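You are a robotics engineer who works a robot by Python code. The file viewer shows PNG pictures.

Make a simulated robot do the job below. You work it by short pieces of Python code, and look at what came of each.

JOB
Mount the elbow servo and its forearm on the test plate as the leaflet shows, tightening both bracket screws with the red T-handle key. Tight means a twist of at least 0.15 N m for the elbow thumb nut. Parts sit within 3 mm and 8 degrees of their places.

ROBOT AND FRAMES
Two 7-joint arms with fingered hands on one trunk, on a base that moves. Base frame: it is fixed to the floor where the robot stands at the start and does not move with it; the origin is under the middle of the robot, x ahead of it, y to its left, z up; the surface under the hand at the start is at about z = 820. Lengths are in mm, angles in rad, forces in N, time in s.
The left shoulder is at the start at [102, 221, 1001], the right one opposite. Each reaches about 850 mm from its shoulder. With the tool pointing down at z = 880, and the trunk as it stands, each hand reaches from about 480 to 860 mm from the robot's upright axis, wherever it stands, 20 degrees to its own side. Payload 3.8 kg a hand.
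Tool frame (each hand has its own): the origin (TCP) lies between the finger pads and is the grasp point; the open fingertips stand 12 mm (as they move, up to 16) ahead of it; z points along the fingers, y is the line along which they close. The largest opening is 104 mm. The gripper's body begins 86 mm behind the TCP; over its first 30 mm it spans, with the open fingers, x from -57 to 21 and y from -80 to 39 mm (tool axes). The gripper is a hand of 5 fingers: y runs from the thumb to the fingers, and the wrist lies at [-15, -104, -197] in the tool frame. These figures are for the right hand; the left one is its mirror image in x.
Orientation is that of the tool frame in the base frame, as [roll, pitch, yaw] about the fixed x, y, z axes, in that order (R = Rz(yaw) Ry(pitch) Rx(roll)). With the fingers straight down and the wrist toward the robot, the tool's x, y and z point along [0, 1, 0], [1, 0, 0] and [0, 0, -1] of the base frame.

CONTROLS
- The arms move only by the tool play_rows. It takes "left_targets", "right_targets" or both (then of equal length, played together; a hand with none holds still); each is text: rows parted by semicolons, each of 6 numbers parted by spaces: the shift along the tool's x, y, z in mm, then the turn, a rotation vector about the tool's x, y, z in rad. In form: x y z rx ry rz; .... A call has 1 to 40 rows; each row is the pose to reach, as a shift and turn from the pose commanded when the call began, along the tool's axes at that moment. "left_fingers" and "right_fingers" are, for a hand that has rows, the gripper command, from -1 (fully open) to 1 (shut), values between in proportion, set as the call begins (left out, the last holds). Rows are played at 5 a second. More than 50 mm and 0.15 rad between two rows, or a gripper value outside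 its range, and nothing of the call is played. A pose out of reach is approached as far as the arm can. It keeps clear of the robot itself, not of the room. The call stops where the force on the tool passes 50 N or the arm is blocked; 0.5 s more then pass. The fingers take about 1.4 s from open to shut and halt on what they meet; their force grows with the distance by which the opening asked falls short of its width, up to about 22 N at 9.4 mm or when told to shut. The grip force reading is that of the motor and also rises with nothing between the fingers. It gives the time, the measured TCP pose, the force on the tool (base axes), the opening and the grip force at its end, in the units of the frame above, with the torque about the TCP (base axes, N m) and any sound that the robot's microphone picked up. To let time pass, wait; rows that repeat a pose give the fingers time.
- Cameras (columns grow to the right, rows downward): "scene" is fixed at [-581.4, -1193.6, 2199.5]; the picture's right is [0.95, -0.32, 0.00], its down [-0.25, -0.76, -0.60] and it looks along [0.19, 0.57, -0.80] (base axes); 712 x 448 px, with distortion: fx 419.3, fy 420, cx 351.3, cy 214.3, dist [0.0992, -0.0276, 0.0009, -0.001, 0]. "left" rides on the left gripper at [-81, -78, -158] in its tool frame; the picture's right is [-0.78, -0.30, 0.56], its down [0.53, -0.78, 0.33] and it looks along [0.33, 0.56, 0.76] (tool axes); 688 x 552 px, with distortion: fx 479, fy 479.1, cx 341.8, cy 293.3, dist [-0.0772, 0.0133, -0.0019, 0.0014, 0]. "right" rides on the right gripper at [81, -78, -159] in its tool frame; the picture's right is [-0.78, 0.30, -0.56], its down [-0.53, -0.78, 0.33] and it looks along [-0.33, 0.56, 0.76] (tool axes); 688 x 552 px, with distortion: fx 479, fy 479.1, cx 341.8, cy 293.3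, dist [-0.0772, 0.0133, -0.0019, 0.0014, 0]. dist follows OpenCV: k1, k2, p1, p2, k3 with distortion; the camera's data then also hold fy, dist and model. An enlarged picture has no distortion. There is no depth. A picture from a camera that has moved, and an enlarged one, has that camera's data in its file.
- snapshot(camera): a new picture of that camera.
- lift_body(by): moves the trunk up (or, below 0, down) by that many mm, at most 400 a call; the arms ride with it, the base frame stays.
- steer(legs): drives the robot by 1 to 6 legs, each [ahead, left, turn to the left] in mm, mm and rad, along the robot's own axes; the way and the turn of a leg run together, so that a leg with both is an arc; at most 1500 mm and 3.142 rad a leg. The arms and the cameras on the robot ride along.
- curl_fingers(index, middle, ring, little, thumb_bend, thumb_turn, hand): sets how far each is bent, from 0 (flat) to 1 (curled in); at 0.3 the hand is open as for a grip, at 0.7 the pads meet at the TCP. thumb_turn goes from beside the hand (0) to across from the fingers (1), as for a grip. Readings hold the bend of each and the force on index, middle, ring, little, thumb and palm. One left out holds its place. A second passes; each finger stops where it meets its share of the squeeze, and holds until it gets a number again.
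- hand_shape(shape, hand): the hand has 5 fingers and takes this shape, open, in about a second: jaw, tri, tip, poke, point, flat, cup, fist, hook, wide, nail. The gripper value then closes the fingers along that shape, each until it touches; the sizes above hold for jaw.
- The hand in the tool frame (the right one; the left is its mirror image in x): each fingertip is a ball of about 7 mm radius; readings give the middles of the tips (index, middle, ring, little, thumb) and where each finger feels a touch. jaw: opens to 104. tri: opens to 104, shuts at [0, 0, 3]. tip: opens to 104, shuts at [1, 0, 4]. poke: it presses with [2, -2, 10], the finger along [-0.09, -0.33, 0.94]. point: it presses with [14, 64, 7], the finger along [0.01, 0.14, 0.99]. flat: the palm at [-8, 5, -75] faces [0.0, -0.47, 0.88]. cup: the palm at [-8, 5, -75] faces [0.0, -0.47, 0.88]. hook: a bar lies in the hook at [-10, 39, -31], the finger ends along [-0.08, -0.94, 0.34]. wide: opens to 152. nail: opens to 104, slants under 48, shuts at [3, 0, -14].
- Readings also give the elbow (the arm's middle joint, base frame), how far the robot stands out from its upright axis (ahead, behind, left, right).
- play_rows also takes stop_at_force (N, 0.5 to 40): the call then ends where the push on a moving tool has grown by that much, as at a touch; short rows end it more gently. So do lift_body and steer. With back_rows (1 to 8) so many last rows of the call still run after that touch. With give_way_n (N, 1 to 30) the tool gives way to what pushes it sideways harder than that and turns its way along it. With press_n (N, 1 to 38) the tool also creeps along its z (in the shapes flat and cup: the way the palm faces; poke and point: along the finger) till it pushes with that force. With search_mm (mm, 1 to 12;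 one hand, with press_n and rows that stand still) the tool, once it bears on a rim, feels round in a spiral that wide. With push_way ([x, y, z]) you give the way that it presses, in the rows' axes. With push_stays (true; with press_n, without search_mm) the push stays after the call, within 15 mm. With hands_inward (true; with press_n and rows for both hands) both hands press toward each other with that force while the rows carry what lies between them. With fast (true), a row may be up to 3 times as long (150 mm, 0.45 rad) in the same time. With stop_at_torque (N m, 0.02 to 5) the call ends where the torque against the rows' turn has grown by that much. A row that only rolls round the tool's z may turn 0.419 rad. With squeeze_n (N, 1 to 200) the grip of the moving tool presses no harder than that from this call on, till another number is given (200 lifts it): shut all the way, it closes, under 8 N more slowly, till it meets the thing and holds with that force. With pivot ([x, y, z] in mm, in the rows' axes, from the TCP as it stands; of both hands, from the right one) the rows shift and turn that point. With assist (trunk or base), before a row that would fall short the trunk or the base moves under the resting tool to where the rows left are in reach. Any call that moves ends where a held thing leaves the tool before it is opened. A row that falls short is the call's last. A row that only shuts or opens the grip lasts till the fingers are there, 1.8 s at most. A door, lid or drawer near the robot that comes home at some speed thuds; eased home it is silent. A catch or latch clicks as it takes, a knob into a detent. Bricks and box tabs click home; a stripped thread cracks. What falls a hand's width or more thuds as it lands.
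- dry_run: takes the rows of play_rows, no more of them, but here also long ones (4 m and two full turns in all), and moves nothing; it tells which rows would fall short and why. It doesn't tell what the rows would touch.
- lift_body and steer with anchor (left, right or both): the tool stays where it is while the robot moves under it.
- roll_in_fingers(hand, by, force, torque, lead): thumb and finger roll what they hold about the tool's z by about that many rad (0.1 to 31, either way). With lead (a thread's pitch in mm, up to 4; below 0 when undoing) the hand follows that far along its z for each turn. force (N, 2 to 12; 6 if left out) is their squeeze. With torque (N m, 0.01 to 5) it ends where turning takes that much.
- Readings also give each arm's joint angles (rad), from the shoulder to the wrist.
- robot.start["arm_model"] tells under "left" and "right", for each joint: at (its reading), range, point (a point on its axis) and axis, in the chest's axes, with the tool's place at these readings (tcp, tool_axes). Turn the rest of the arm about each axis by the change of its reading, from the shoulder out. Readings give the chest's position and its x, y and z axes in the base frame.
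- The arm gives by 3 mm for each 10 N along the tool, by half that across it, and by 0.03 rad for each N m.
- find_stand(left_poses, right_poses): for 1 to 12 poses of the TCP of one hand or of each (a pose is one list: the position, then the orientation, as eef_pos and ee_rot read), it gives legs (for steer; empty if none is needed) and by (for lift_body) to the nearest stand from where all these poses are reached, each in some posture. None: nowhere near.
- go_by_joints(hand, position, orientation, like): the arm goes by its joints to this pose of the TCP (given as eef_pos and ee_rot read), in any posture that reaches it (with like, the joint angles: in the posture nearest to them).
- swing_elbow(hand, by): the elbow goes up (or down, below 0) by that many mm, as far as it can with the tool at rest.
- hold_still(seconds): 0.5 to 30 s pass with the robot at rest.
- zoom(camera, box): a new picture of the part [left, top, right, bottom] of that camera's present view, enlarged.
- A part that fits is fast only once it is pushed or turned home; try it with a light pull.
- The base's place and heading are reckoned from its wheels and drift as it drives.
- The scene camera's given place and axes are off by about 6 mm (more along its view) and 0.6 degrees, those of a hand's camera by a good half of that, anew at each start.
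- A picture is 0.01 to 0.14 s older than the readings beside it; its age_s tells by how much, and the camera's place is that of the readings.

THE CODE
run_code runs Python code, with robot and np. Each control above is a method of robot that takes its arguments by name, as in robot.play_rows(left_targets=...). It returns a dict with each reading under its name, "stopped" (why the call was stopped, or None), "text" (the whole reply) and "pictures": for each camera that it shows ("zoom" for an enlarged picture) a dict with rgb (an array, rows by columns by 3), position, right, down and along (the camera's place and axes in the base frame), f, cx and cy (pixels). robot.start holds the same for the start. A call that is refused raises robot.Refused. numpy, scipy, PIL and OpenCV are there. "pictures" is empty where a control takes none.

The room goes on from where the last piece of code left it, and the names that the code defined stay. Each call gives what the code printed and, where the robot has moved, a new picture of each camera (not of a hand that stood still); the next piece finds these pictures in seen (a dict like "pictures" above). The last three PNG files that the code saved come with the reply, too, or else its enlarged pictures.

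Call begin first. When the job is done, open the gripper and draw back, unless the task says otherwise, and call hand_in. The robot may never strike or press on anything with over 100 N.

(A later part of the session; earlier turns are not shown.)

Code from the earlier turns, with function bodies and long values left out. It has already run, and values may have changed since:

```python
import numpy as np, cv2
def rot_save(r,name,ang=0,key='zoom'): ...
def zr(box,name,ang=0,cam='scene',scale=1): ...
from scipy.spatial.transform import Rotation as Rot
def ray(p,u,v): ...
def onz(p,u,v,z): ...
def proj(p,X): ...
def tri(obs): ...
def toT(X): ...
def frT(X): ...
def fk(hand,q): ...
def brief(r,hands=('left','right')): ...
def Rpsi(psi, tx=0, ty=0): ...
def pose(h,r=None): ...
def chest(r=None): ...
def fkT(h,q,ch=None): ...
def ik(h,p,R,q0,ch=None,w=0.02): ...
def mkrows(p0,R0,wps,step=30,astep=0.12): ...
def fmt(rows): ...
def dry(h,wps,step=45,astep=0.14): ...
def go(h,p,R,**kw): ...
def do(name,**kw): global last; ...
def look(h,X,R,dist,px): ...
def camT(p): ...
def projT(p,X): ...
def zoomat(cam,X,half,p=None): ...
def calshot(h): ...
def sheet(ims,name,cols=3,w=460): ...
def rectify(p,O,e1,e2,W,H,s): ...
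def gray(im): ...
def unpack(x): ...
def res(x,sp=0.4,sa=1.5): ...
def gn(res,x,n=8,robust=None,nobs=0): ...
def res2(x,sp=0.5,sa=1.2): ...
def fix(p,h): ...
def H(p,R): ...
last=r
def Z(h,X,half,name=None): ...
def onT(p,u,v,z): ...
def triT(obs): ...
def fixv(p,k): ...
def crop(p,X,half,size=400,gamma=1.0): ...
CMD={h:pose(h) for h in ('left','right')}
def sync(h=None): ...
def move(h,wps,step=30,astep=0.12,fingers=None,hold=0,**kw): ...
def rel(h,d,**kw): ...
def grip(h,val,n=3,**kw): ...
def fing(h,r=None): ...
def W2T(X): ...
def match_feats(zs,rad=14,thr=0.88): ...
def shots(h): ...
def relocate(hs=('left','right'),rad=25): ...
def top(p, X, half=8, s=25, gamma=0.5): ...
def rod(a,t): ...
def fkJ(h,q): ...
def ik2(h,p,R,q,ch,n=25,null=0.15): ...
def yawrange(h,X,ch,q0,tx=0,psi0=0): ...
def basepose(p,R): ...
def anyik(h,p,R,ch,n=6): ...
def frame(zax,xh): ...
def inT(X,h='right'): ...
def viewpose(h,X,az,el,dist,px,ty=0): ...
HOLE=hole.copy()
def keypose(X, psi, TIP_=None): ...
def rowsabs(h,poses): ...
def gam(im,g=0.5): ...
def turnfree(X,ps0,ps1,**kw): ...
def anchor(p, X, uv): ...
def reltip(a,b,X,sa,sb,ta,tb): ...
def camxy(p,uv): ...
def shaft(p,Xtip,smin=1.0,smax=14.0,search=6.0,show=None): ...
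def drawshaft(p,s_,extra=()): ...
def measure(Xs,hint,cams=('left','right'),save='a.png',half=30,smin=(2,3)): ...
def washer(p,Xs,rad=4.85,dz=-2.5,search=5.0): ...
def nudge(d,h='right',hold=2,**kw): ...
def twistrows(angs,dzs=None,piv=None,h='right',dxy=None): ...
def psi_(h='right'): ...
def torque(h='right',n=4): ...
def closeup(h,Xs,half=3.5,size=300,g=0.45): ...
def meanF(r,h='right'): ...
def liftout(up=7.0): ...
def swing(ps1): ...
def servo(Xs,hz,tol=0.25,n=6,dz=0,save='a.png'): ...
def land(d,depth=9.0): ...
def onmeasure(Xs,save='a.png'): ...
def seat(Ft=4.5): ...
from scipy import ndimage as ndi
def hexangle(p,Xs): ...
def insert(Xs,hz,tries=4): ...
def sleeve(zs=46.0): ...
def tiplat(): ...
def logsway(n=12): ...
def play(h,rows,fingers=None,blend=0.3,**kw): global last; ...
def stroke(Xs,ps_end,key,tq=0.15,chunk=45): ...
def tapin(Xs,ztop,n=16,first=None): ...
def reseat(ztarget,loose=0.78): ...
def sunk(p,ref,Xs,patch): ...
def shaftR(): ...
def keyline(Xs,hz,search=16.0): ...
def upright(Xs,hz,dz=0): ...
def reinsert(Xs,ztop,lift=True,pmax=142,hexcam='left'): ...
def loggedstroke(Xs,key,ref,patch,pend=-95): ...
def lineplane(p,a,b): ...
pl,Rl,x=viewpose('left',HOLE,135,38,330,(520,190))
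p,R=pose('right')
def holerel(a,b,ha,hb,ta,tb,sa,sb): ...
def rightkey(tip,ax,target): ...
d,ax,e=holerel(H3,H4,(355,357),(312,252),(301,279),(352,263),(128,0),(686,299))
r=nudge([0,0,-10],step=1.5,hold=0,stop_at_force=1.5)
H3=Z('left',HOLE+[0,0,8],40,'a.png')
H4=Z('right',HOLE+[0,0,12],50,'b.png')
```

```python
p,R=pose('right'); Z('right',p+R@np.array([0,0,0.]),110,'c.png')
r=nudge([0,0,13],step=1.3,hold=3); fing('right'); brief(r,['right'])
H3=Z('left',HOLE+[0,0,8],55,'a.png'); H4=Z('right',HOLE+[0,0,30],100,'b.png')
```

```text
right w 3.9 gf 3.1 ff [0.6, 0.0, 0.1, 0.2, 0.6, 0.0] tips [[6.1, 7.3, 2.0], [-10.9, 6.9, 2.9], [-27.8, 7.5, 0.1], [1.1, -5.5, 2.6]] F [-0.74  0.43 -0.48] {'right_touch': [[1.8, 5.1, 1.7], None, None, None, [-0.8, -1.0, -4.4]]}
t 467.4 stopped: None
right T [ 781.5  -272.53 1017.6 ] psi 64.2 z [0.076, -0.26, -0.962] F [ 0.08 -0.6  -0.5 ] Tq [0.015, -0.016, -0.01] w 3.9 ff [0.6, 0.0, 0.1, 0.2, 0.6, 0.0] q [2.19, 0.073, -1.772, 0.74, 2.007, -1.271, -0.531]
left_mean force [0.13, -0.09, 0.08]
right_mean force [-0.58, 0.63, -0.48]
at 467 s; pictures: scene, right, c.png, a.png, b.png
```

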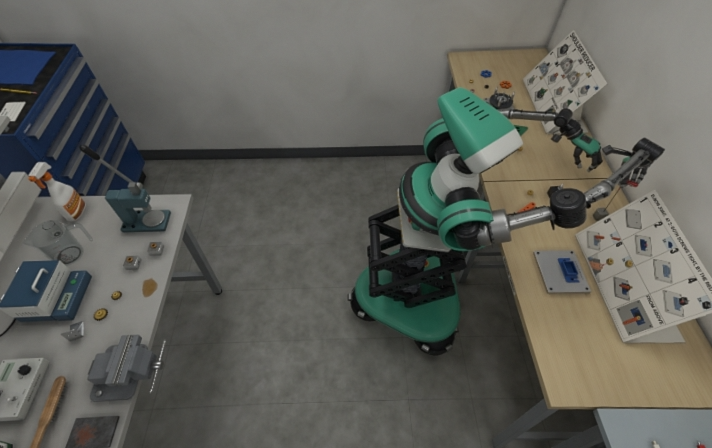

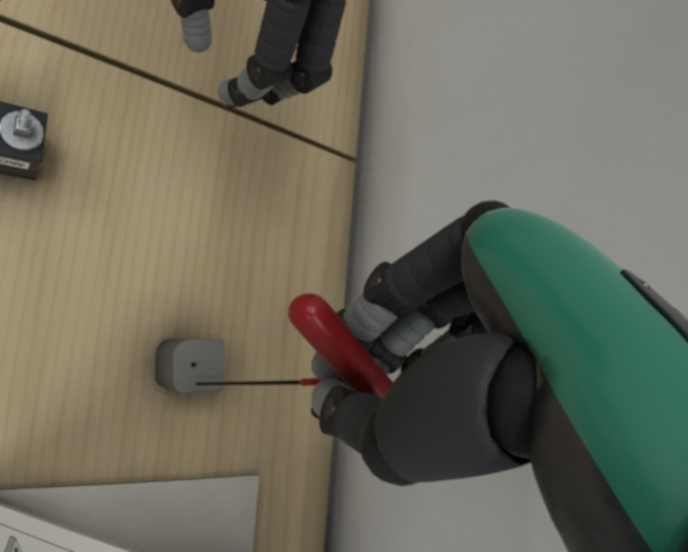

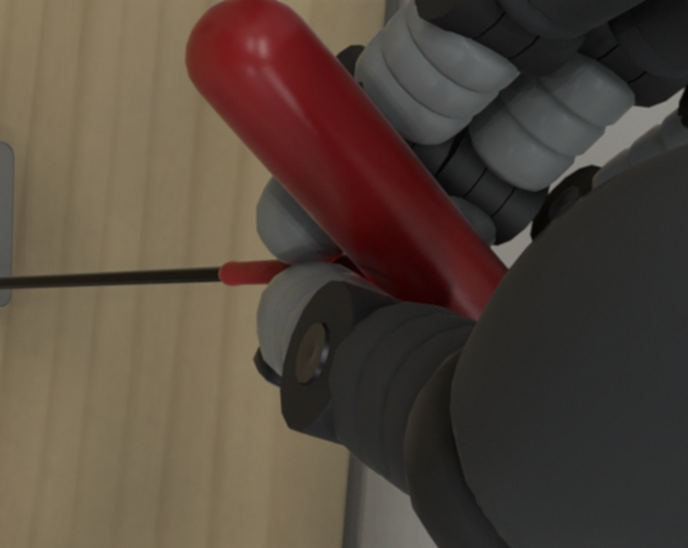

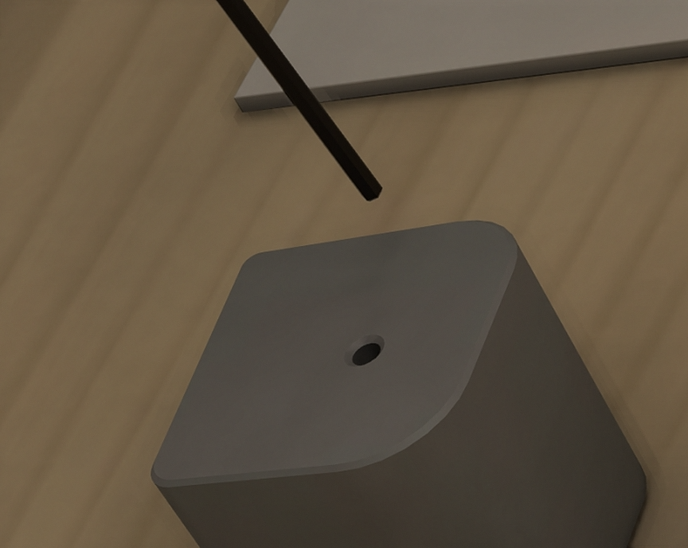

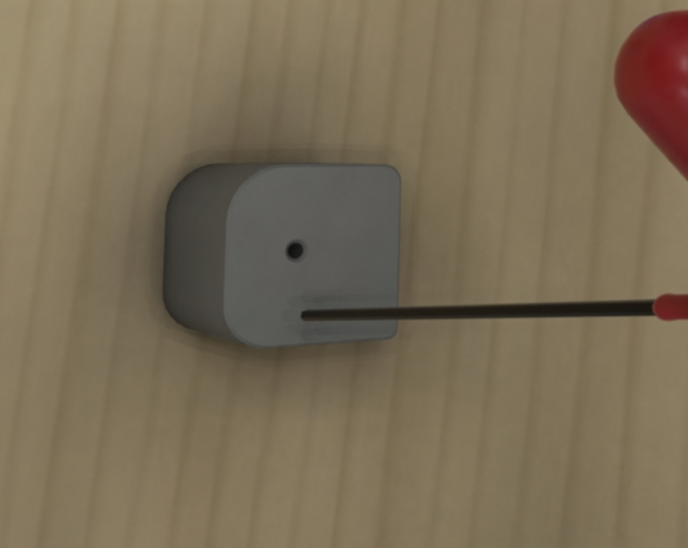

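```python
d,ax,e=holerel(H3,H4,(366,350),(295,250),(372,192),(305,315),(232,0),(655,308)); print(d,ax,e)
r=rightkey(HOLE+d,ax,HOLE+[0,0,5]); fing('right')
H3=Z('left',HOLE+[0,0,8],40,'a.png'); H4=Z('right',HOLE+[0,0,12],50,'b.png')
```

```text
[ -0.79 -11.51  11.99] [0.01 0.09 1.  ] [0.08, 0.08]
right w 3.1 gf 2.8 ff [0.2, 0.2, 0.0, 0.0, 0.1, 0.0] tips [[4.1, 7.2, 2.9], [-10.9, 6.9, 2.9], [-27.8, 7.5, 0.1], [0.4, -6.7, 2.1]] F [ 0.01 -0.16 -0.21] {}
at 469 s; pictures: scene, right, a.png, b.png
```

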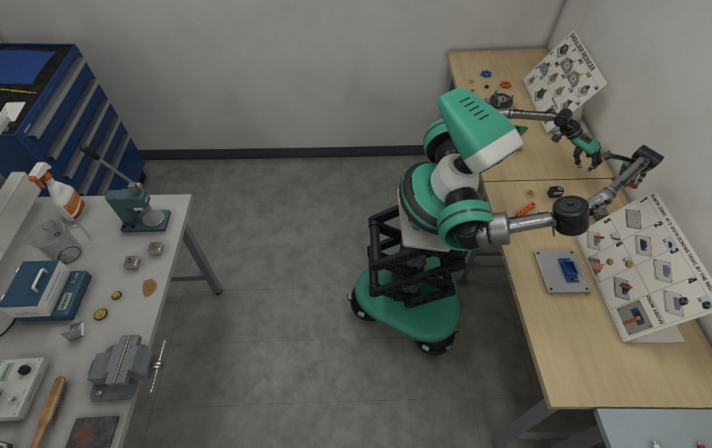

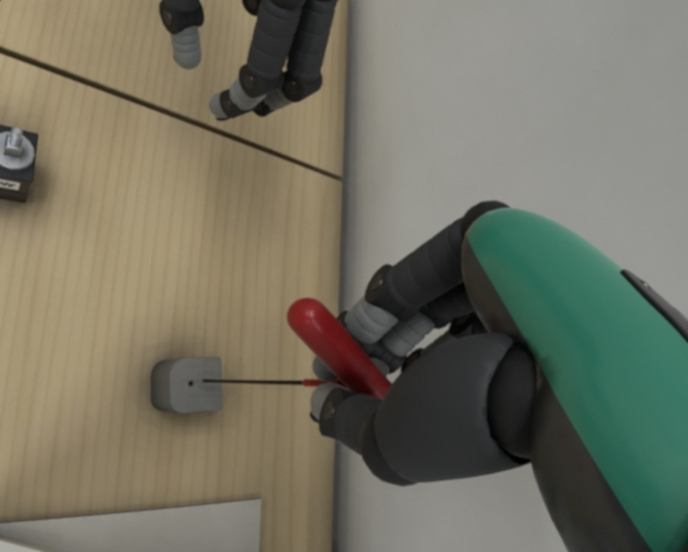

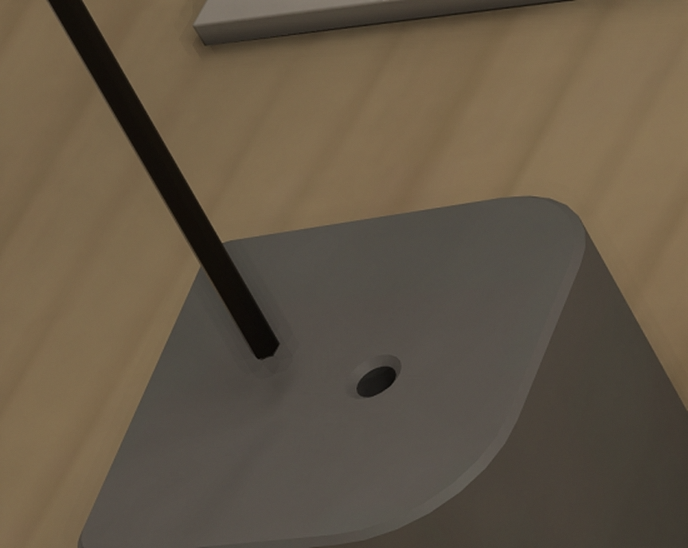

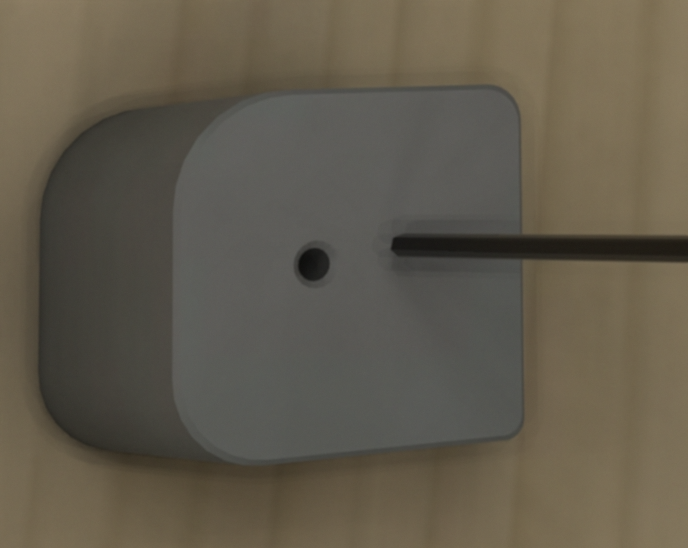

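```python
def holemeas(save='a.png'):
    out=[];ims=[]
    for h,half in (('left',45),('right',55)):
        p=Z(h,HOLE+[0,0,8],half); g=cv2.GaussianBlur(p['rgb'].astype(np.float32).mean(2),(0,0),1.2)
        h0=projT(p,HOLE)[0]; sc=p['f']/((HOLE-camT(p)[0])@camT(p)[1][:,2]); yy,xx=np.mgrid[:g.shape[0],:g.shape[1]]
        top_=np.median(g[np.hypot(xx-h0[0],yy-h0[1])<7*sc]); m=g<top_*0.6
        lab,n=ndi.label(m); up=projT(p,HOLE+[0,0,20])[0]-h0; up/=np.linalg.norm(up)
        sh=None;ho=None
        for i in range(1,n+1):
            ys,xs=np.where(lab==i)
            if len(xs)<60: continue
            P=np.c_[xs,ys].astype(float); c=P.mean(0); w,V=np.linalg.eigh(np.cov((P-c).T))
            if w[1]>30*w[0] and abs(V[:,1]@up)>0.85 and 0.35*sc<np.sqrt(w[0])<0.95*sc:
                dd=V[:,1]*np.sign(V[:,1]@up); t=(P-c)@dd; 
                if sh is None or len(xs)>sh[2]: sh=(c+dd*(t.min()+(0.6 if h=='left' else 0.95)*sc),dd,len(xs))
            elif np.linalg.norm(c-h0)<5*sc and len(xs)<10*sc*sc: ho=c
        out.append((p,sh,ho)); im=gam(p['rgb']).copy()
        for q in ([sh[0]] if sh else [])+([ho] if ho is not None else []): cv2.drawMarker(im,tuple(np.int32(q)),(255,0,0),cv2.MARKER_CROSS,12,1)
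        ims.append(im)
    if save: sheet(ims,save,2,600)
    if any(o[1] is None or o[2] is None for o in out): return None
    (a,sa,ha),(b,sb,hb)=out; Hc=HOLE-[0,0,0.6]
    A,B=anchor(a,Hc,ha),anchor(b,Hc,hb); tp,e=triT([(A,*sa[0]),(B,*sb[0])])
    n1,_=lineplane(A,sa[0],sa[0]+200*sa[1]); n2,_=lineplane(B,sb[0],sb[0]+200*sb[1]); ax=np.cross(n1,n2); ax/=ax[2]
    return tp-HOLE,ax,e
for i in range(4):
    m=holemeas(); print(m)
    if m is None: break
    d=m[0]
    if np.hypot(*d[:2])<0.4 and d[2]<5.5: break
    nudge([-d[0],-d[1],4.5-d[2]],hold=4,step=1.5)
fing('right')
```

```text
(array([6.  , 2.01, 5.58]), array([-0.02, -0.02,  1.  ]), [0.1, 0.1])
None
right w 2.8 gf 1.1 ff [0.1, 0.0, 0.0, 0.0, 0.3, 0.0] tips [[5.8, 8.1, 4.2], [-11.2, 8.3, 3.1], [-28.0, 8.7, 0.6], [0.2, -7.3, 3.7]] F [-0.33 -0.25 -0.4 ] {}
at 471 s; pictures: scene, right, a.png
```

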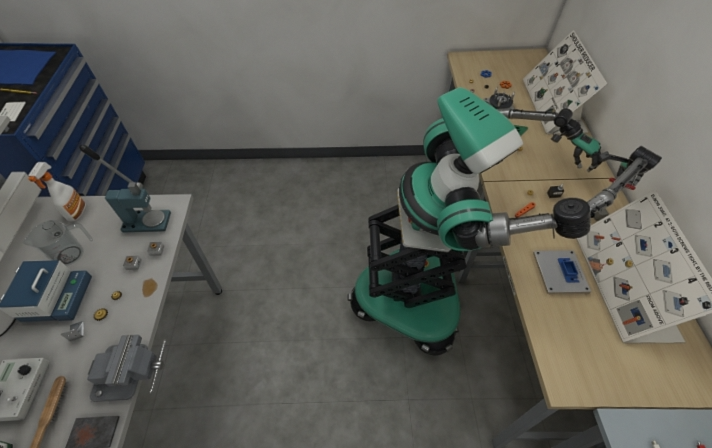

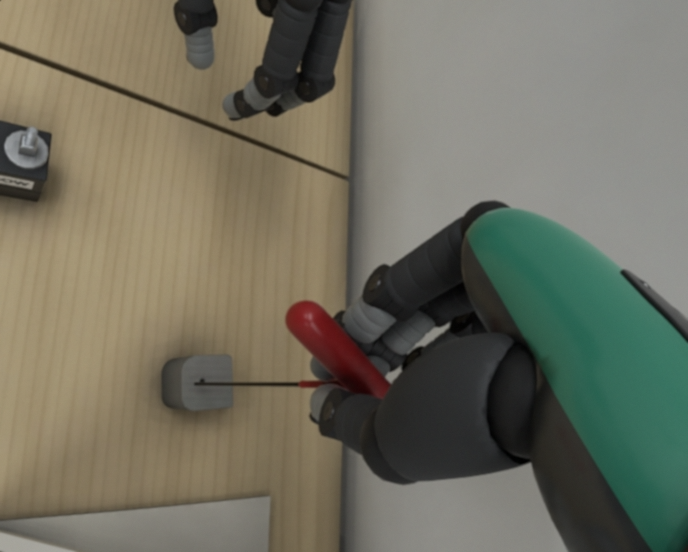

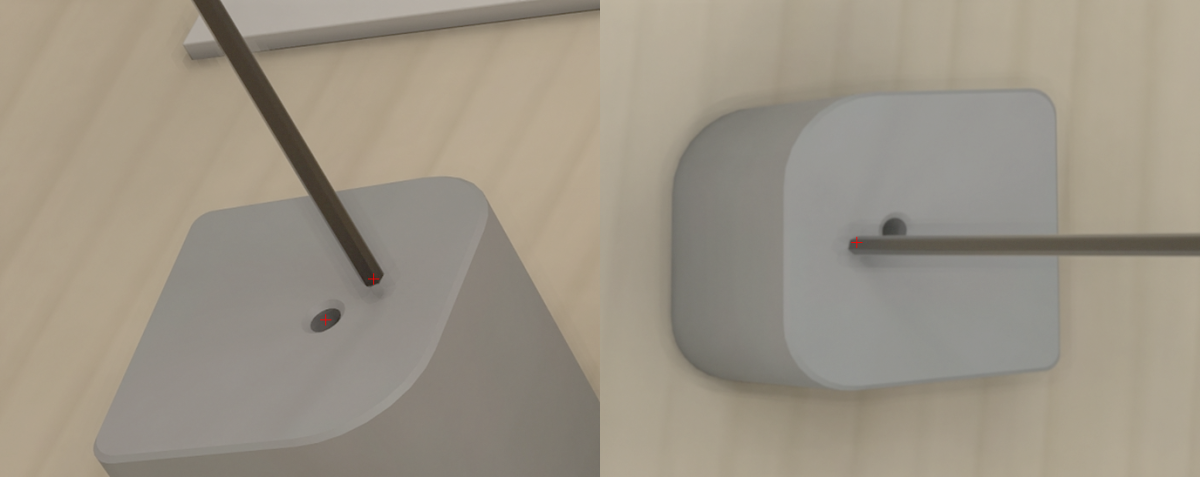

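```python
nudge([0,0,6],hold=1)
r=grip('right',1.0,squeeze_n=8,blend=0); fing('right')
r=do('hold_still',seconds=1.5); fing('right')
print(holemeas()); p,R=pose('right'); Z('right',p+R@np.array([0,0,20.]),150,'c.png');
```

```text
right w 2.4 gf 5.7 ff [2.4, 0.3, 0.1, 0.7, 3.1, 0.1] tips [[6.6, 6.1, 3.2], [-10.9, 5.6, 3.0], [-26.8, 8.2, -0.5], [-0.3, -4.9, 2.7]] F [ 0.21  0.04 -0.65] {'right_touch': [[8.1, 10.0, -12.4], None, None, [-41.7, 0.6, -11.1], [-1.1, -1.6, -7.2]]}
right w 0.8 gf 5.5 ff [2.6, 0.4, 0.2, 0.6, 3.3, 0.0] tips [[6.2, 6.3, 2.9], [-10.9, 5.6, 3.0], [-26.8, 8.2, -0.5], [-0.5, -4.2, 1.7]] F [-0.03  0.07 -0.36] {'right_touch': [[7.5, 10.3, -12.2], None, None, [-40.7, 0.0, -10.2], [-0.5, -1.6, -6.3]]}
(array([0.71, 6.42, 9.95]), array([-0.03, -0.06,  1.  ]), [0.05, 0.05])
at 475 s; pictures: scene, right, a.png, c.png
```

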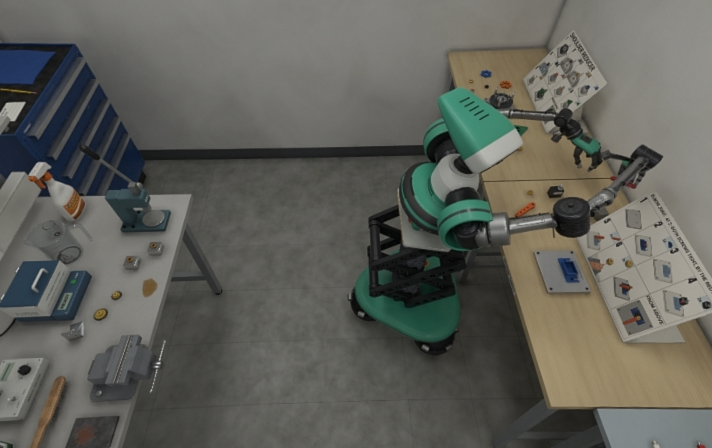

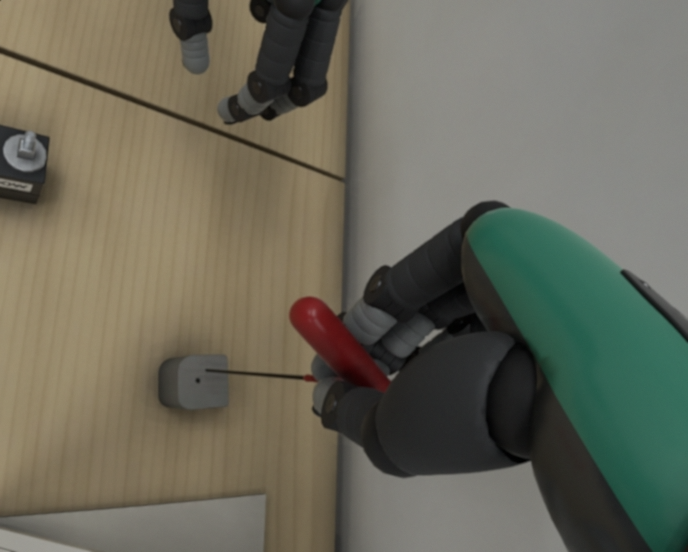

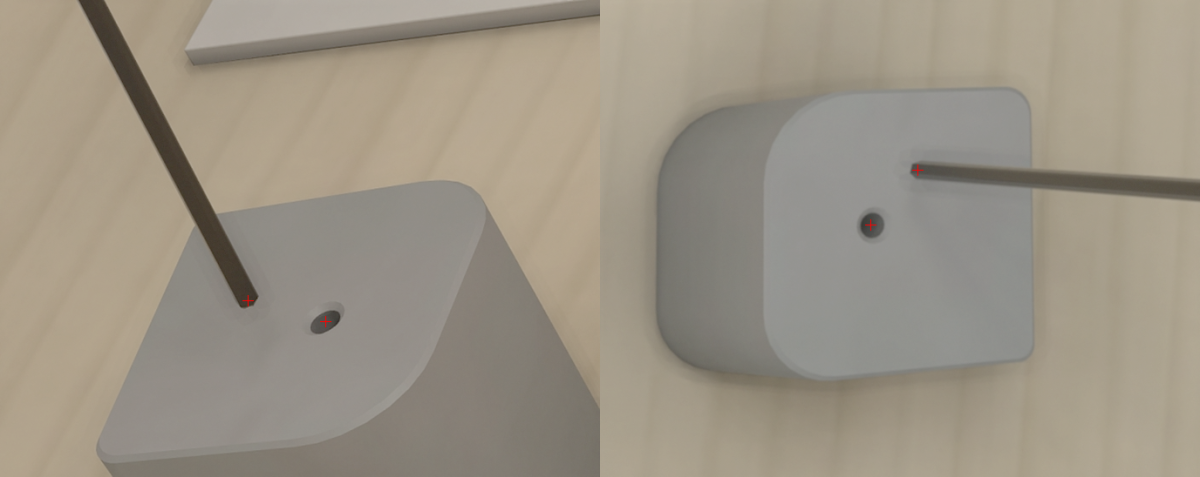

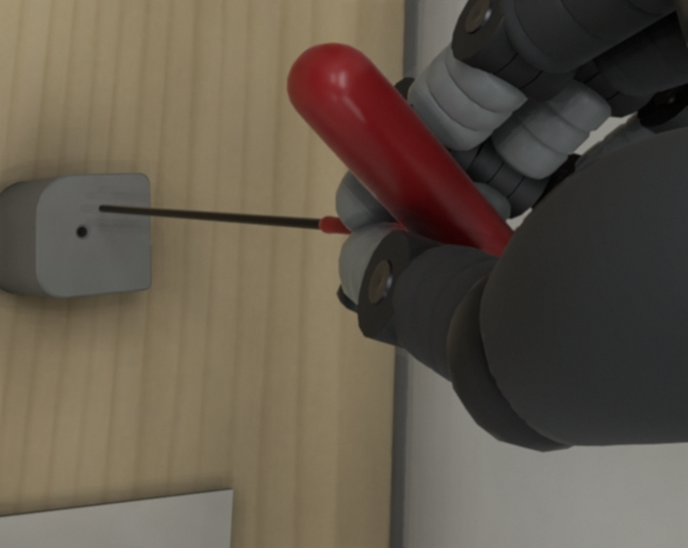

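```python
for i in range(6):
    m=holemeas(); print(m)
    if m is None: break
    d,ax,_=m
    if np.hypot(*d[:2])<0.45 and d[2]<6.5:
        nudge([-d[0],-d[1],-d[2]-3],hold=2,step=1.5); break
    if np.hypot(*ax[:2])>0.025: rightkey(HOLE+d,ax,HOLE+[0,0,7])
    else: nudge([-d[0],-d[1],5.5-d[2]],hold=3,step=1.5)
fing('right'); holemeas();
```

```text
(array([0.71, 6.42, 9.95]), array([-0.03, -0.06,  1.  ]), [0.05, 0.05])
None
right w 1.9 gf 5.1 ff [2.1, 0.4, 0.3, 0.6, 3.1, 0.0] tips [[6.1, 6.0, 3.2], [-10.5, 5.0, 3.2], [-26.8, 8.2, -0.5], [-0.5, -4.2, 1.7]] F [ 0.11 -0.34 -0.39] {'right_touch': [[8.4, 10.1, -13.3], [-4.4, 3.7, 1.8], None, [-40.6, 0.1, -10.0], [-2.2, -1.6, -6.9]]}
at 477 s; pictures: scene, right, a.png
```

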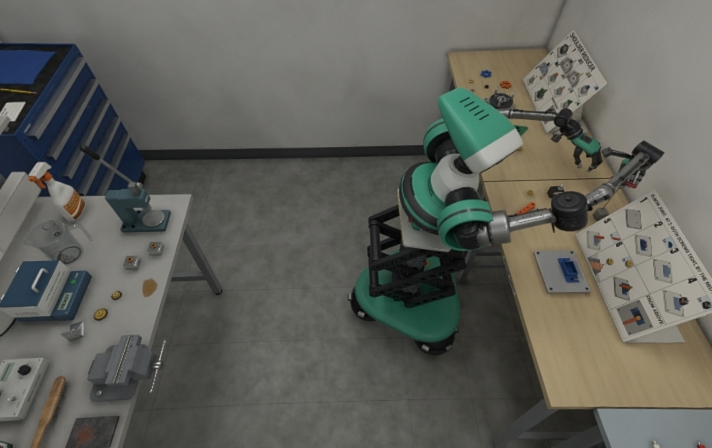

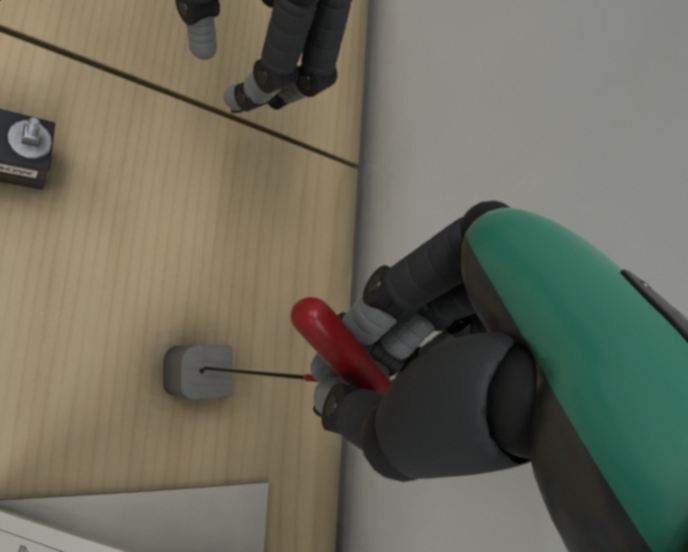

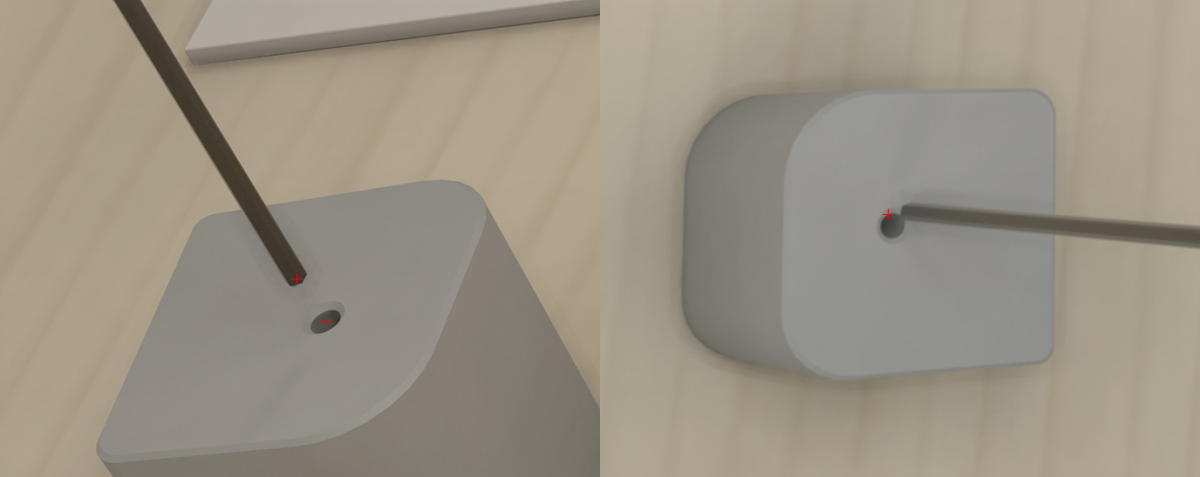

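```python
def blockim(p):
    im,m=rectify(p,HOLE+[24,24,0],np.array([0,-1.,0]),np.array([-1.,0,0]),48,48,10); return cv2.GaussianBlur(im.astype(np.float32),(0,0),1.5)
BREF={'right':blockim(anchor(H4,HOLE,(315,263))),'left':blockim(anchor(H3,HOLE,(376,377)))}
def feat(im): 
    c=(im[...,0]-im[...,2])/(im[...,0]+im[...,2]+10); return np.clip(c,0,0.15).astype(np.float32)
def holemeas(save='a.png'):
    out=[];ims=[]
    for h,half in (('left',60),('right',60)):
        p=Z(h,HOLE+[0,0,6],half); cc=cv2.matchTemplate(feat(blockim(p)),feat(BREF[h])[50:-50,50:-50],cv2.TM_CCOEFF_NORMED); _,mx,_,(px,py)=cv2.minMaxLoc(cc)
        uv=projT(p,HOLE+[-(py-50)/10,-(px-50)/10,0])[0]; p=anchor(p,HOLE,uv)
        g=cv2.GaussianBlur(p['rgb'].astype(np.float32).mean(2),(0,0),1.0)
        sc=p['f']/((HOLE-camT(p)[0])@camT(p)[1][:,2]); yy,xx=np.mgrid[:g.shape[0],:g.shape[1]]; rr=np.hypot(xx-uv[0],yy-uv[1])
        m=(g<np.median(g[rr<7*sc])*0.6); m0=m.copy(); m&=(rr>2.2*sc)
        lab,n=ndi.label(m); up=projT(p,HOLE+[0,0,20])[0]-uv; up/=np.linalg.norm(up); sh=None
        for i in range(1,n+1):
            ys,xs=np.where(lab==i)
            if len(xs)<200: continue
            P=np.c_[xs,ys].astype(float); c=P.mean(0); w,V=np.linalg.eigh(np.cov((P-c).T))
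            if w[1]>30*w[0] and abs(V[:,1]@up)>0.85 and 0.35*sc<np.sqrt(w[0])<0.95*sc:
                dd=V[:,1]*np.sign(V[:,1]@up); t=(P-c)@dd
                if sh is None or len(xs)>sh[2]: sh=(c+dd*(t.min()+(0.6 if h=='left' else 0.95)*sc),dd,len(xs))
        out.append((p,sh,mx)); im=gam(p['rgb']).copy()
        for q in ([sh[0]] if sh else [])+[uv]: cv2.drawMarker(im,tuple(np.int32(q)),(255,0,0),cv2.MARKER_CROSS,12,1)
        ims.append(im)
    if save: sheet(ims,save,2,600)
    if any(o[1] is None or o[2]<0.7 for o in out): print([o[1:] for o in out]); return None
    (A,sa,_),(B,sb,_)=out
    n1,c1=lineplane(A,sa[0],sa[0]+200*sa[1]); n2,c2=lineplane(B,sb[0],sb[0]+200*sb[1]); ax=np.cross(n1,n2); ax/=ax[2]
    o,dr=ray(A,*sa[0]); o,dr=toT(o),toT(dr); tp=o+dr*(c2-n2@o)/(n2@dr)
    return tp-HOLE,ax,[round(o_[2],2) for o_ in out]
def tohole():
  for i in range(7):
    m=holemeas(); print(m)
    if m is None: return False
    d,ax,_=m
    if np.hypot(*d[:2])<0.5 and d[2]<6.8:
        nudge([-d[0],-d[1],-d[2]-2.5],hold=2,step=1.5); return True
    if np.hypot(*ax[:2])>0.025: rightkey(HOLE+d,ax,HOLE+[0,0,7])
    else: nudge([-d[0],-d[1],5.5-d[2]],hold=3,step=1.5)
  return False
print(tohole()); fing('right'); print(holemeas())
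```

```text
[((array([327.54, 299.18]), array([-0.52, -0.85]), 6822), 0.5324639678001404), ((array([359.69, 245.33]), array([1.  , 0.09]), 6162), 0.9286007285118103)]
None
False
right w 1.9 gf 5.1 ff [2.1, 0.4, 0.3, 0.6, 3.1, 0.0] tips [[6.1, 6.0, 3.2], [-10.5, 5.0, 3.2], [-26.8, 8.2, -0.5], [-0.5, -4.2, 1.7]] F [ 0.11 -0.34 -0.39] {'right_touch': [[8.4, 10.1, -13.3], [-4.4, 3.7, 1.8], None, [-40.6, 0.1, -10.0], [-2.2, -1.6, -6.9]]}
[((array([327.55, 299.18]), array([-0.52, -0.85]), 6832), 0.5302903652191162), ((array([359.69, 245.34]), array([1.  , 0.09]), 6180), 0.9265853762626648)]
None
at 477 s; pictures: a.png
```

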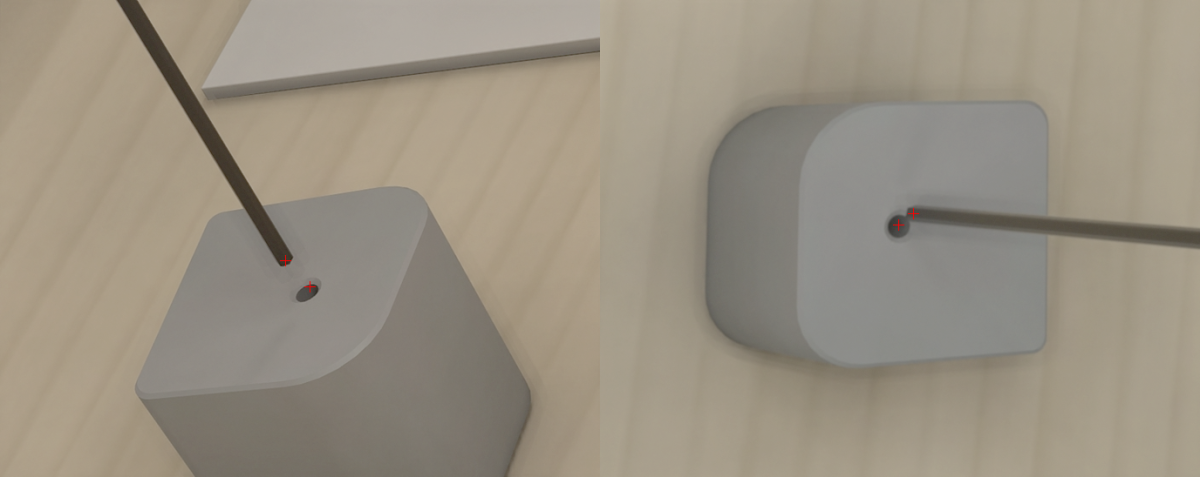

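```python
p=Z('left',HOLE+[0,0,6],60); BREF['left']=blockim(anchor(p,HOLE,(352,332.5)))
print(tohole()); fing('right'); print(holemeas())
```

```text
(array([-1.23,  1.65,  7.71]), array([ 0.01, -0.01,  1.  ]), [0.99, 0.93])
(array([0.2 , 2.71, 5.37]), array([-0.  , -0.02,  1.  ]), [0.8, 0.97])
(array([4.21, 2.14, 6.47]), array([-0.03, -0.04,  1.  ]), [0.82, 0.98])
(array([ 0.68, -0.33,  5.88]), array([0.02, 0.  , 1.  ]), [0.85, 0.86])
(array([-0.38,  0.7 ,  5.67]), array([ 0.01, -0.  ,  1.  ]), [0.88, 0.86])
(array([ 0.72, -0.23,  4.95]), array([ 0.02, -0.01,  1.  ]), [0.85, 0.87])
(array([ 0.69, -0.17,  5.58]), array([ 0.02, -0.01,  1.  ]), [0.82, 0.86])
False
right w 0.2 gf 6.3 ff [2.6, 0.4, 0.2, 0.8, 3.6, 0.1] tips [[6.1, 6.0, 3.2], [-11.4, 2.8, 2.7], [-26.8, 8.2, -0.5], [-0.4, -3.5, 1.0]] F [-0.26 -0.18 -0.05] {'right_touch': [[7.6, 9.9, -13.7], [-5.7, 4.1, 0.8], None, [-41.7, -1.4, -10.1], [-1.6, -1.5, -8.4]]}
(array([ 0.73, -0.15,  5.36]), array([ 0.02, -0.01,  1.  ]), [0.81, 0.86])
at 484 s; pictures: scene, a.png
```

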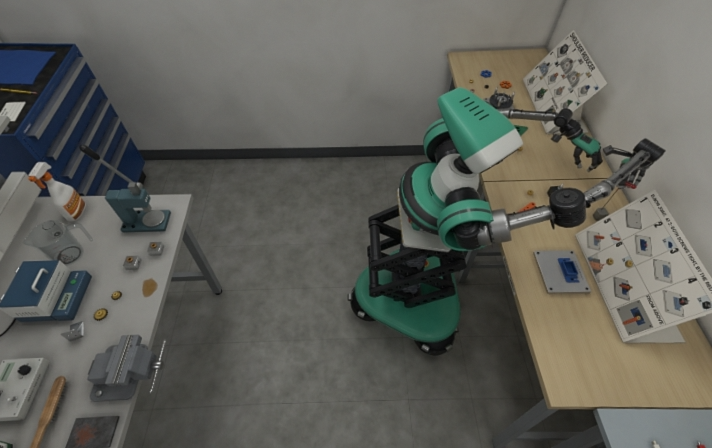

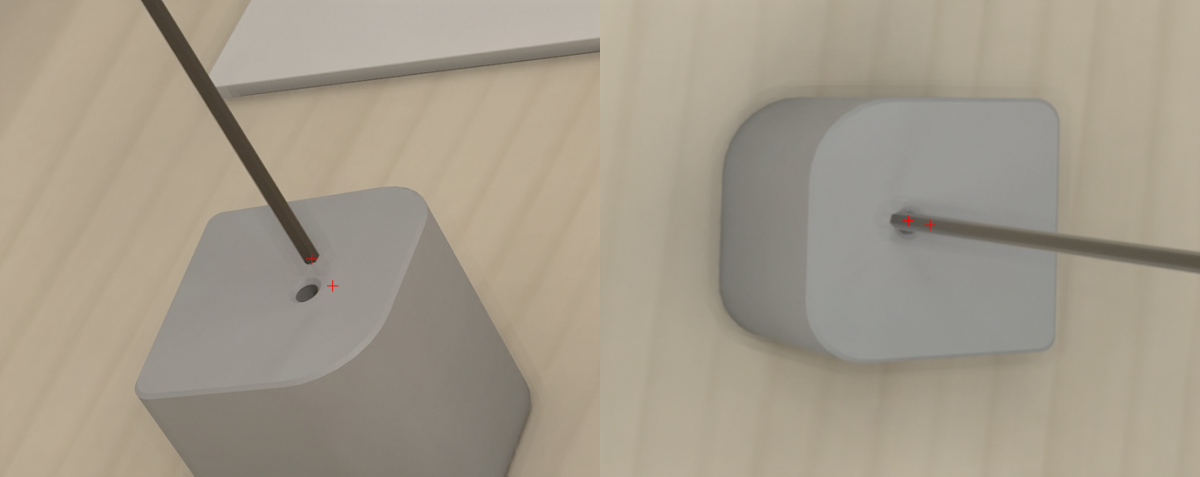

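```python
HL={'shift':np.zeros(3)}
def holemeas(save='a.png'):
    out=[];ims=[]
    for h,half in (('left',60),('right',60)):
        p=Z(h,HOLE+[0,0,6],half); g=cv2.GaussianBlur(p['rgb'].astype(np.float32).mean(2),(0,0),1.0)
        sc=p['f']/((HOLE-camT(p)[0])@camT(p)[1][:,2]); yy,xx=np.mgrid[:g.shape[0],:g.shape[1]]
        if h=='right':
            cc=cv2.matchTemplate(feat(blockim(p)),feat(BREF[h])[50:-50,50:-50],cv2.TM_CCOEFF_NORMED); _,mx,_,(px,py)=cv2.minMaxLoc(cc)
            p=anchor(p,HOLE,projT(p,HOLE+[-(py-50)/10,-(px-50)/10,0])[0])
        else:
            h0=projT(p,HOLE)[0]; m=g<np.median(g[np.hypot(xx-h0[0],yy-h0[1])<7*sc])*0.65; lab,n=ndi.label(m); mx=0.75; found=False
            for i in range(1,n+1):
                ys,xs=np.where(lab==i); c=np.array([xs.mean(),ys.mean()])
                if 1.5*sc*sc<len(xs)<7*sc*sc and np.linalg.norm(c-h0)<5*sc:
                    q=anchor(p,HOLE-[0,0,0.4],c); HL['shift']=q['position']-p['position']; mx=1.0
            p=dict(p); p['position']=p['position']+HL['shift']
        uv=projT(p,HOLE)[0]; rr=np.hypot(xx-uv[0],yy-uv[1])
        m=(g<np.median(g[rr<7*sc])*0.6)&(rr>2.2*sc)
        lab,n=ndi.label(m); up=projT(p,HOLE+[0,0,20])[0]-uv; up/=np.linalg.norm(up); sh=None
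        for i in range(1,n+1):
            ys,xs=np.where(lab==i)
            if len(xs)<200: continue
            P=np.c_[xs,ys].astype(float); c=P.mean(0); w,V=np.linalg.eigh(np.cov((P-c).T))
            if w[1]>30*w[0] and abs(V[:,1]@up)>0.85 and 0.35*sc<np.sqrt(w[0])<0.95*sc:
                dd=V[:,1]*np.sign(V[:,1]@up); t=(P-c)@dd
                if sh is None or len(xs)>sh[2]: sh=(c+dd*(t.min()+(0.6 if h=='left' else 0.95)*sc),dd,len(xs))
        out.append((p,sh,mx)); im=gam(p['rgb']).copy()
        for q in ([sh[0]] if sh else [])+[uv]: cv2.drawMarker(im,tuple(np.int32(q)),(255,0,0),cv2.MARKER_CROSS,12,1)
        ims.append(im)
    if save: sheet(ims,save,2,600)
    if any(o[1] is None or o[2]<0.7 for o in out): print([o[1:] for o in out]); return None
    (A,sa,_),(B,sb,_)=out
    n1,c1=lineplane(A,sa[0],sa[0]+200*sa[1]); n2,c2=lineplane(B,sb[0],sb[0]+200*sb[1]); ax=np.cross(n1,n2); ax/=ax[2]
    o,dr=ray(A,*sa[0]); o,dr=toT(o),toT(dr); tp=o+dr*(c2-n2@o)/(n2@dr)
    return tp-HOLE,ax,[round(o_[2],2) for o_ in out]
def tohole():
  for i in range(7):
    m=holemeas(); print(m)
    if m is None: return False
    d,ax,_=m
    if np.hypot(*d[:2])<0.6 and d[2]<6.8:
        nudge([-d[0],-d[1],-d[2]-2.5],hold=2,step=1.5); return True
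    if np.hypot(*ax[:2])>0.04: rightkey(HOLE+d,ax,HOLE+[0,0,7])
    else: nudge([-d[0],-d[1],5.5-d[2]],hold=3,step=1.5)
  return False
print(tohole()); fing('right'); print(holemeas())
```

```text
(array([-3.9 ,  0.05,  6.28]), array([ 0.02, -0.01,  1.  ]), [1.0, 0.86])
(array([-0.15,  2.  ,  5.69]), array([ 0.02, -0.01,  1.  ]), [1.0, 0.91])
(array([0.71, 0.23, 5.56]), array([ 0.01, -0.01,  1.  ]), [1.0, 0.9])
(array([-0.37, -0.91,  5.37]), array([ 0.02, -0.01,  1.  ]), [1.0, 0.9])
(array([0.73, 1.58, 5.63]), array([ 0.01, -0.02,  1.  ]), [1.0, 0.91])
(array([-0.01,  0.62,  5.77]), array([ 0.01, -0.03,  1.  ]), [1.0, 0.9])
(array([-0.09,  0.76,  5.72]), array([ 0.01, -0.03,  1.  ]), [1.0, 0.9])
False
right w 0.4 gf 5.4 ff [2.3, 0.1, 0.2, 0.6, 2.8, 0.0] tips [[6.1, 6.0, 3.2], [-11.7, 5.2, 3.3], [-26.8, 8.2, -0.5], [-0.4, -3.5, 1.0]] F [ 0.13  0.35 -0.16] {'right_touch': [[8.2, 9.8, -12.9], None, None, [-40.5, -1.1, -10.0], [-1.1, -2.9, -8.7]]}
(array([ 0.3 , -0.18,  5.15]), array([ 0.01, -0.03,  1.  ]), [1.0, 0.91])
at 491 s; pictures: scene, right, a.png
```

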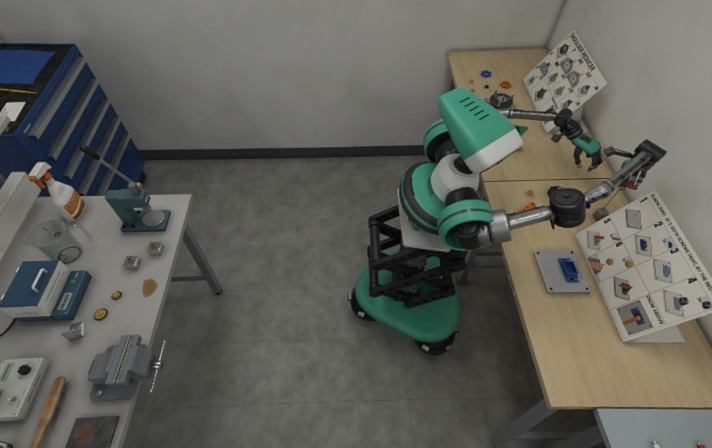

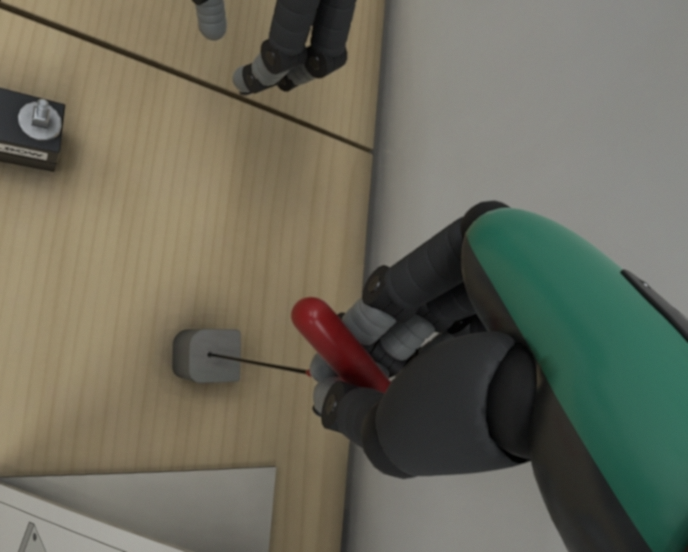

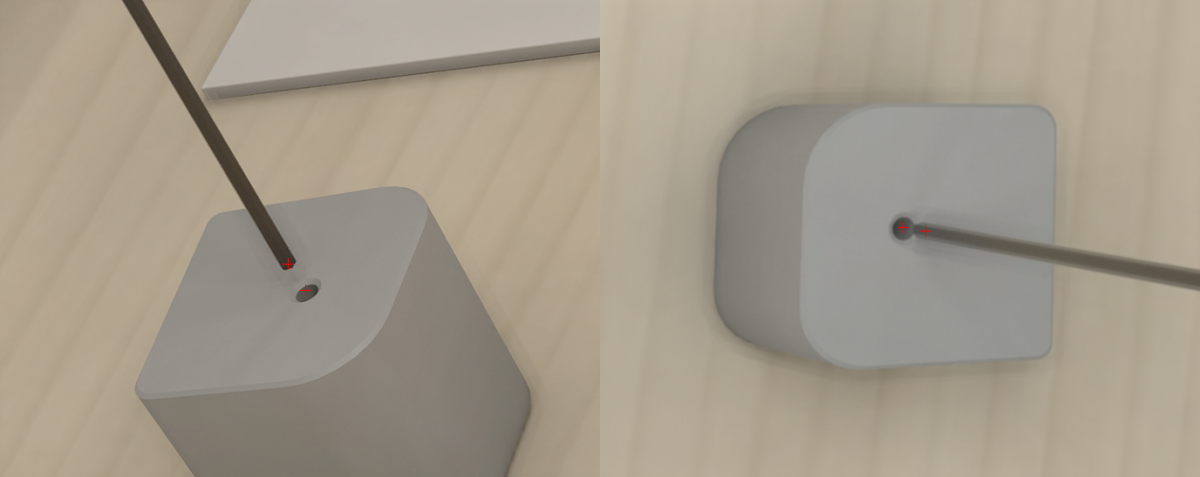

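```python
nudge([-0.3,0.1,-8.5],hold=2,step=2); fing('right'); print(holemeas())
```

```text
right w 0.0 gf 6.4 ff [1.0, 0.5, 0.1, 0.3, 2.2, 0.0] tips [[6.1, 6.0, 3.2], [-11.0, 3.7, 3.5], [-26.8, 8.2, -0.5], [-0.4, -3.5, 1.0]] F [-0.21  0.04  1.5 ] {'right_touch': [[7.9, 8.4, -14.8], [-4.1, 4.2, 2.4], None, [-40.9, -0.8, -10.3], [-1.7, -2.7, -7.7]]}
(array([ 1.97, -0.43, -0.4 ]), array([-0.01, -0.02,  1.  ]), [0.75, 0.92])
at 493 s; pictures: scene, right, a.png
```

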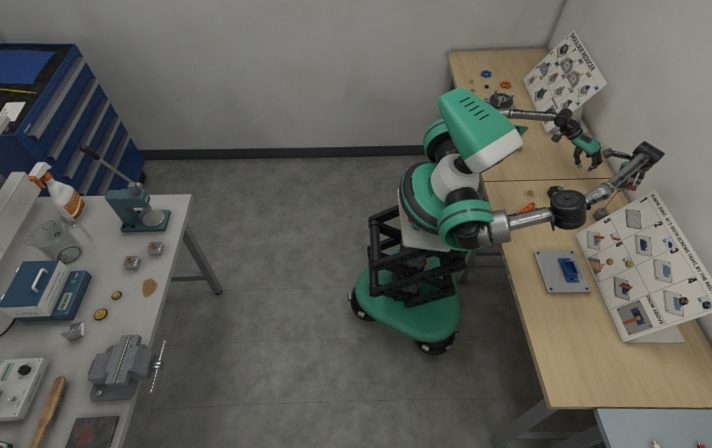

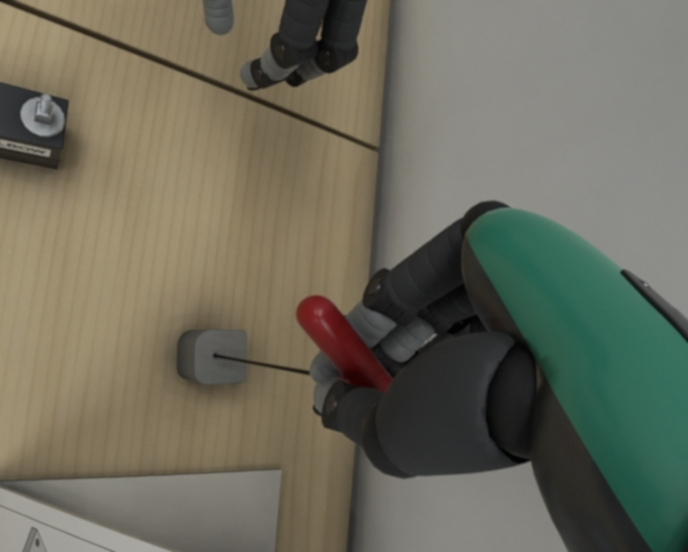

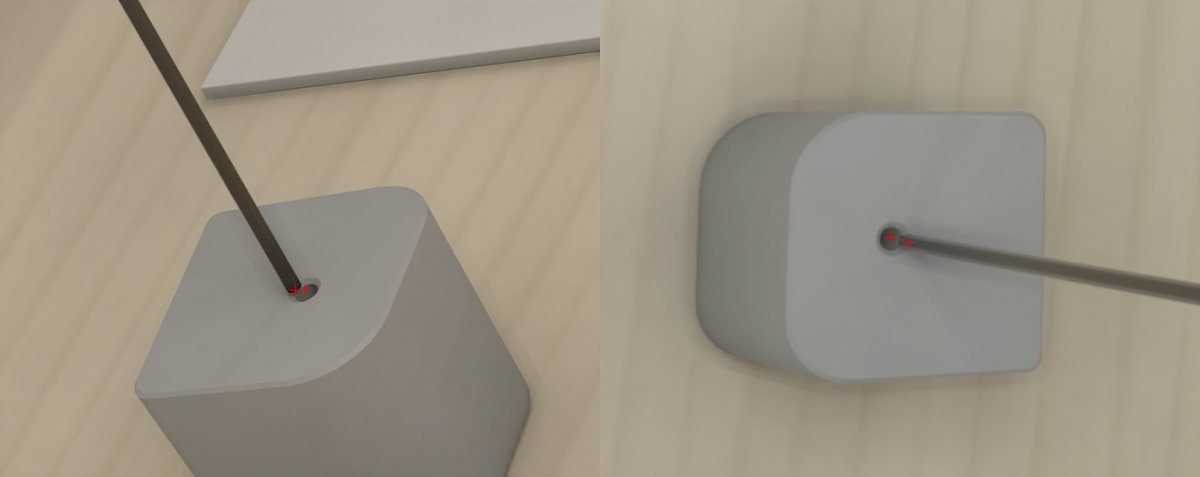

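```python
p,R=CMD['right']; top_c=HOLE+[0,0,150]
for i in range(4):
    m=holemeas()
    if m is None: break
    d=m[0]; print(d,meanF(last))
    if np.hypot(*d[:2])<0.9: break
    zs=[0.8,1.6,1.6,1.6,0.8,0,-0.3,-0.3,-0.3]; xy=[np.zeros(2)]*2+[-d[:2]]*7
    play('right',twistrows([0]*9,zs,dxy=xy),blend=0)
fing('right'); print(holemeas())
```

```text
[ 1.97 -0.43 -0.4 ] [-0.21  0.04  1.5 ]
[-1.08  3.41 -0.33] [-0.2   0.    0.97]
[-0.26 -0.25  3.07] [0.11 0.04 0.3 ]
right w 0.0 gf 7.4 ff [2.3, 0.5, 0.4, 0.6, 4.5, 0.0] tips [[5.8, 4.8, 3.2], [-11.2, 3.1, 2.4], [-26.9, 6.4, -0.2], [0.7, -2.7, 2.2]] F [0.11 0.04 0.3 ] {'right_touch': [[8.0, 9.8, -14.2], [-5.5, 4.1, -0.4], [-26.7, 0.6, -5.0], [-40.2, -2.0, -10.1], [-0.3, -1.5, -7.3]]}
(array([-0.26, -0.25,  3.07]), array([ 0.  , -0.05,  1.  ]), [0.75, 0.91])
at 497 s; pictures: scene, right, a.png
```

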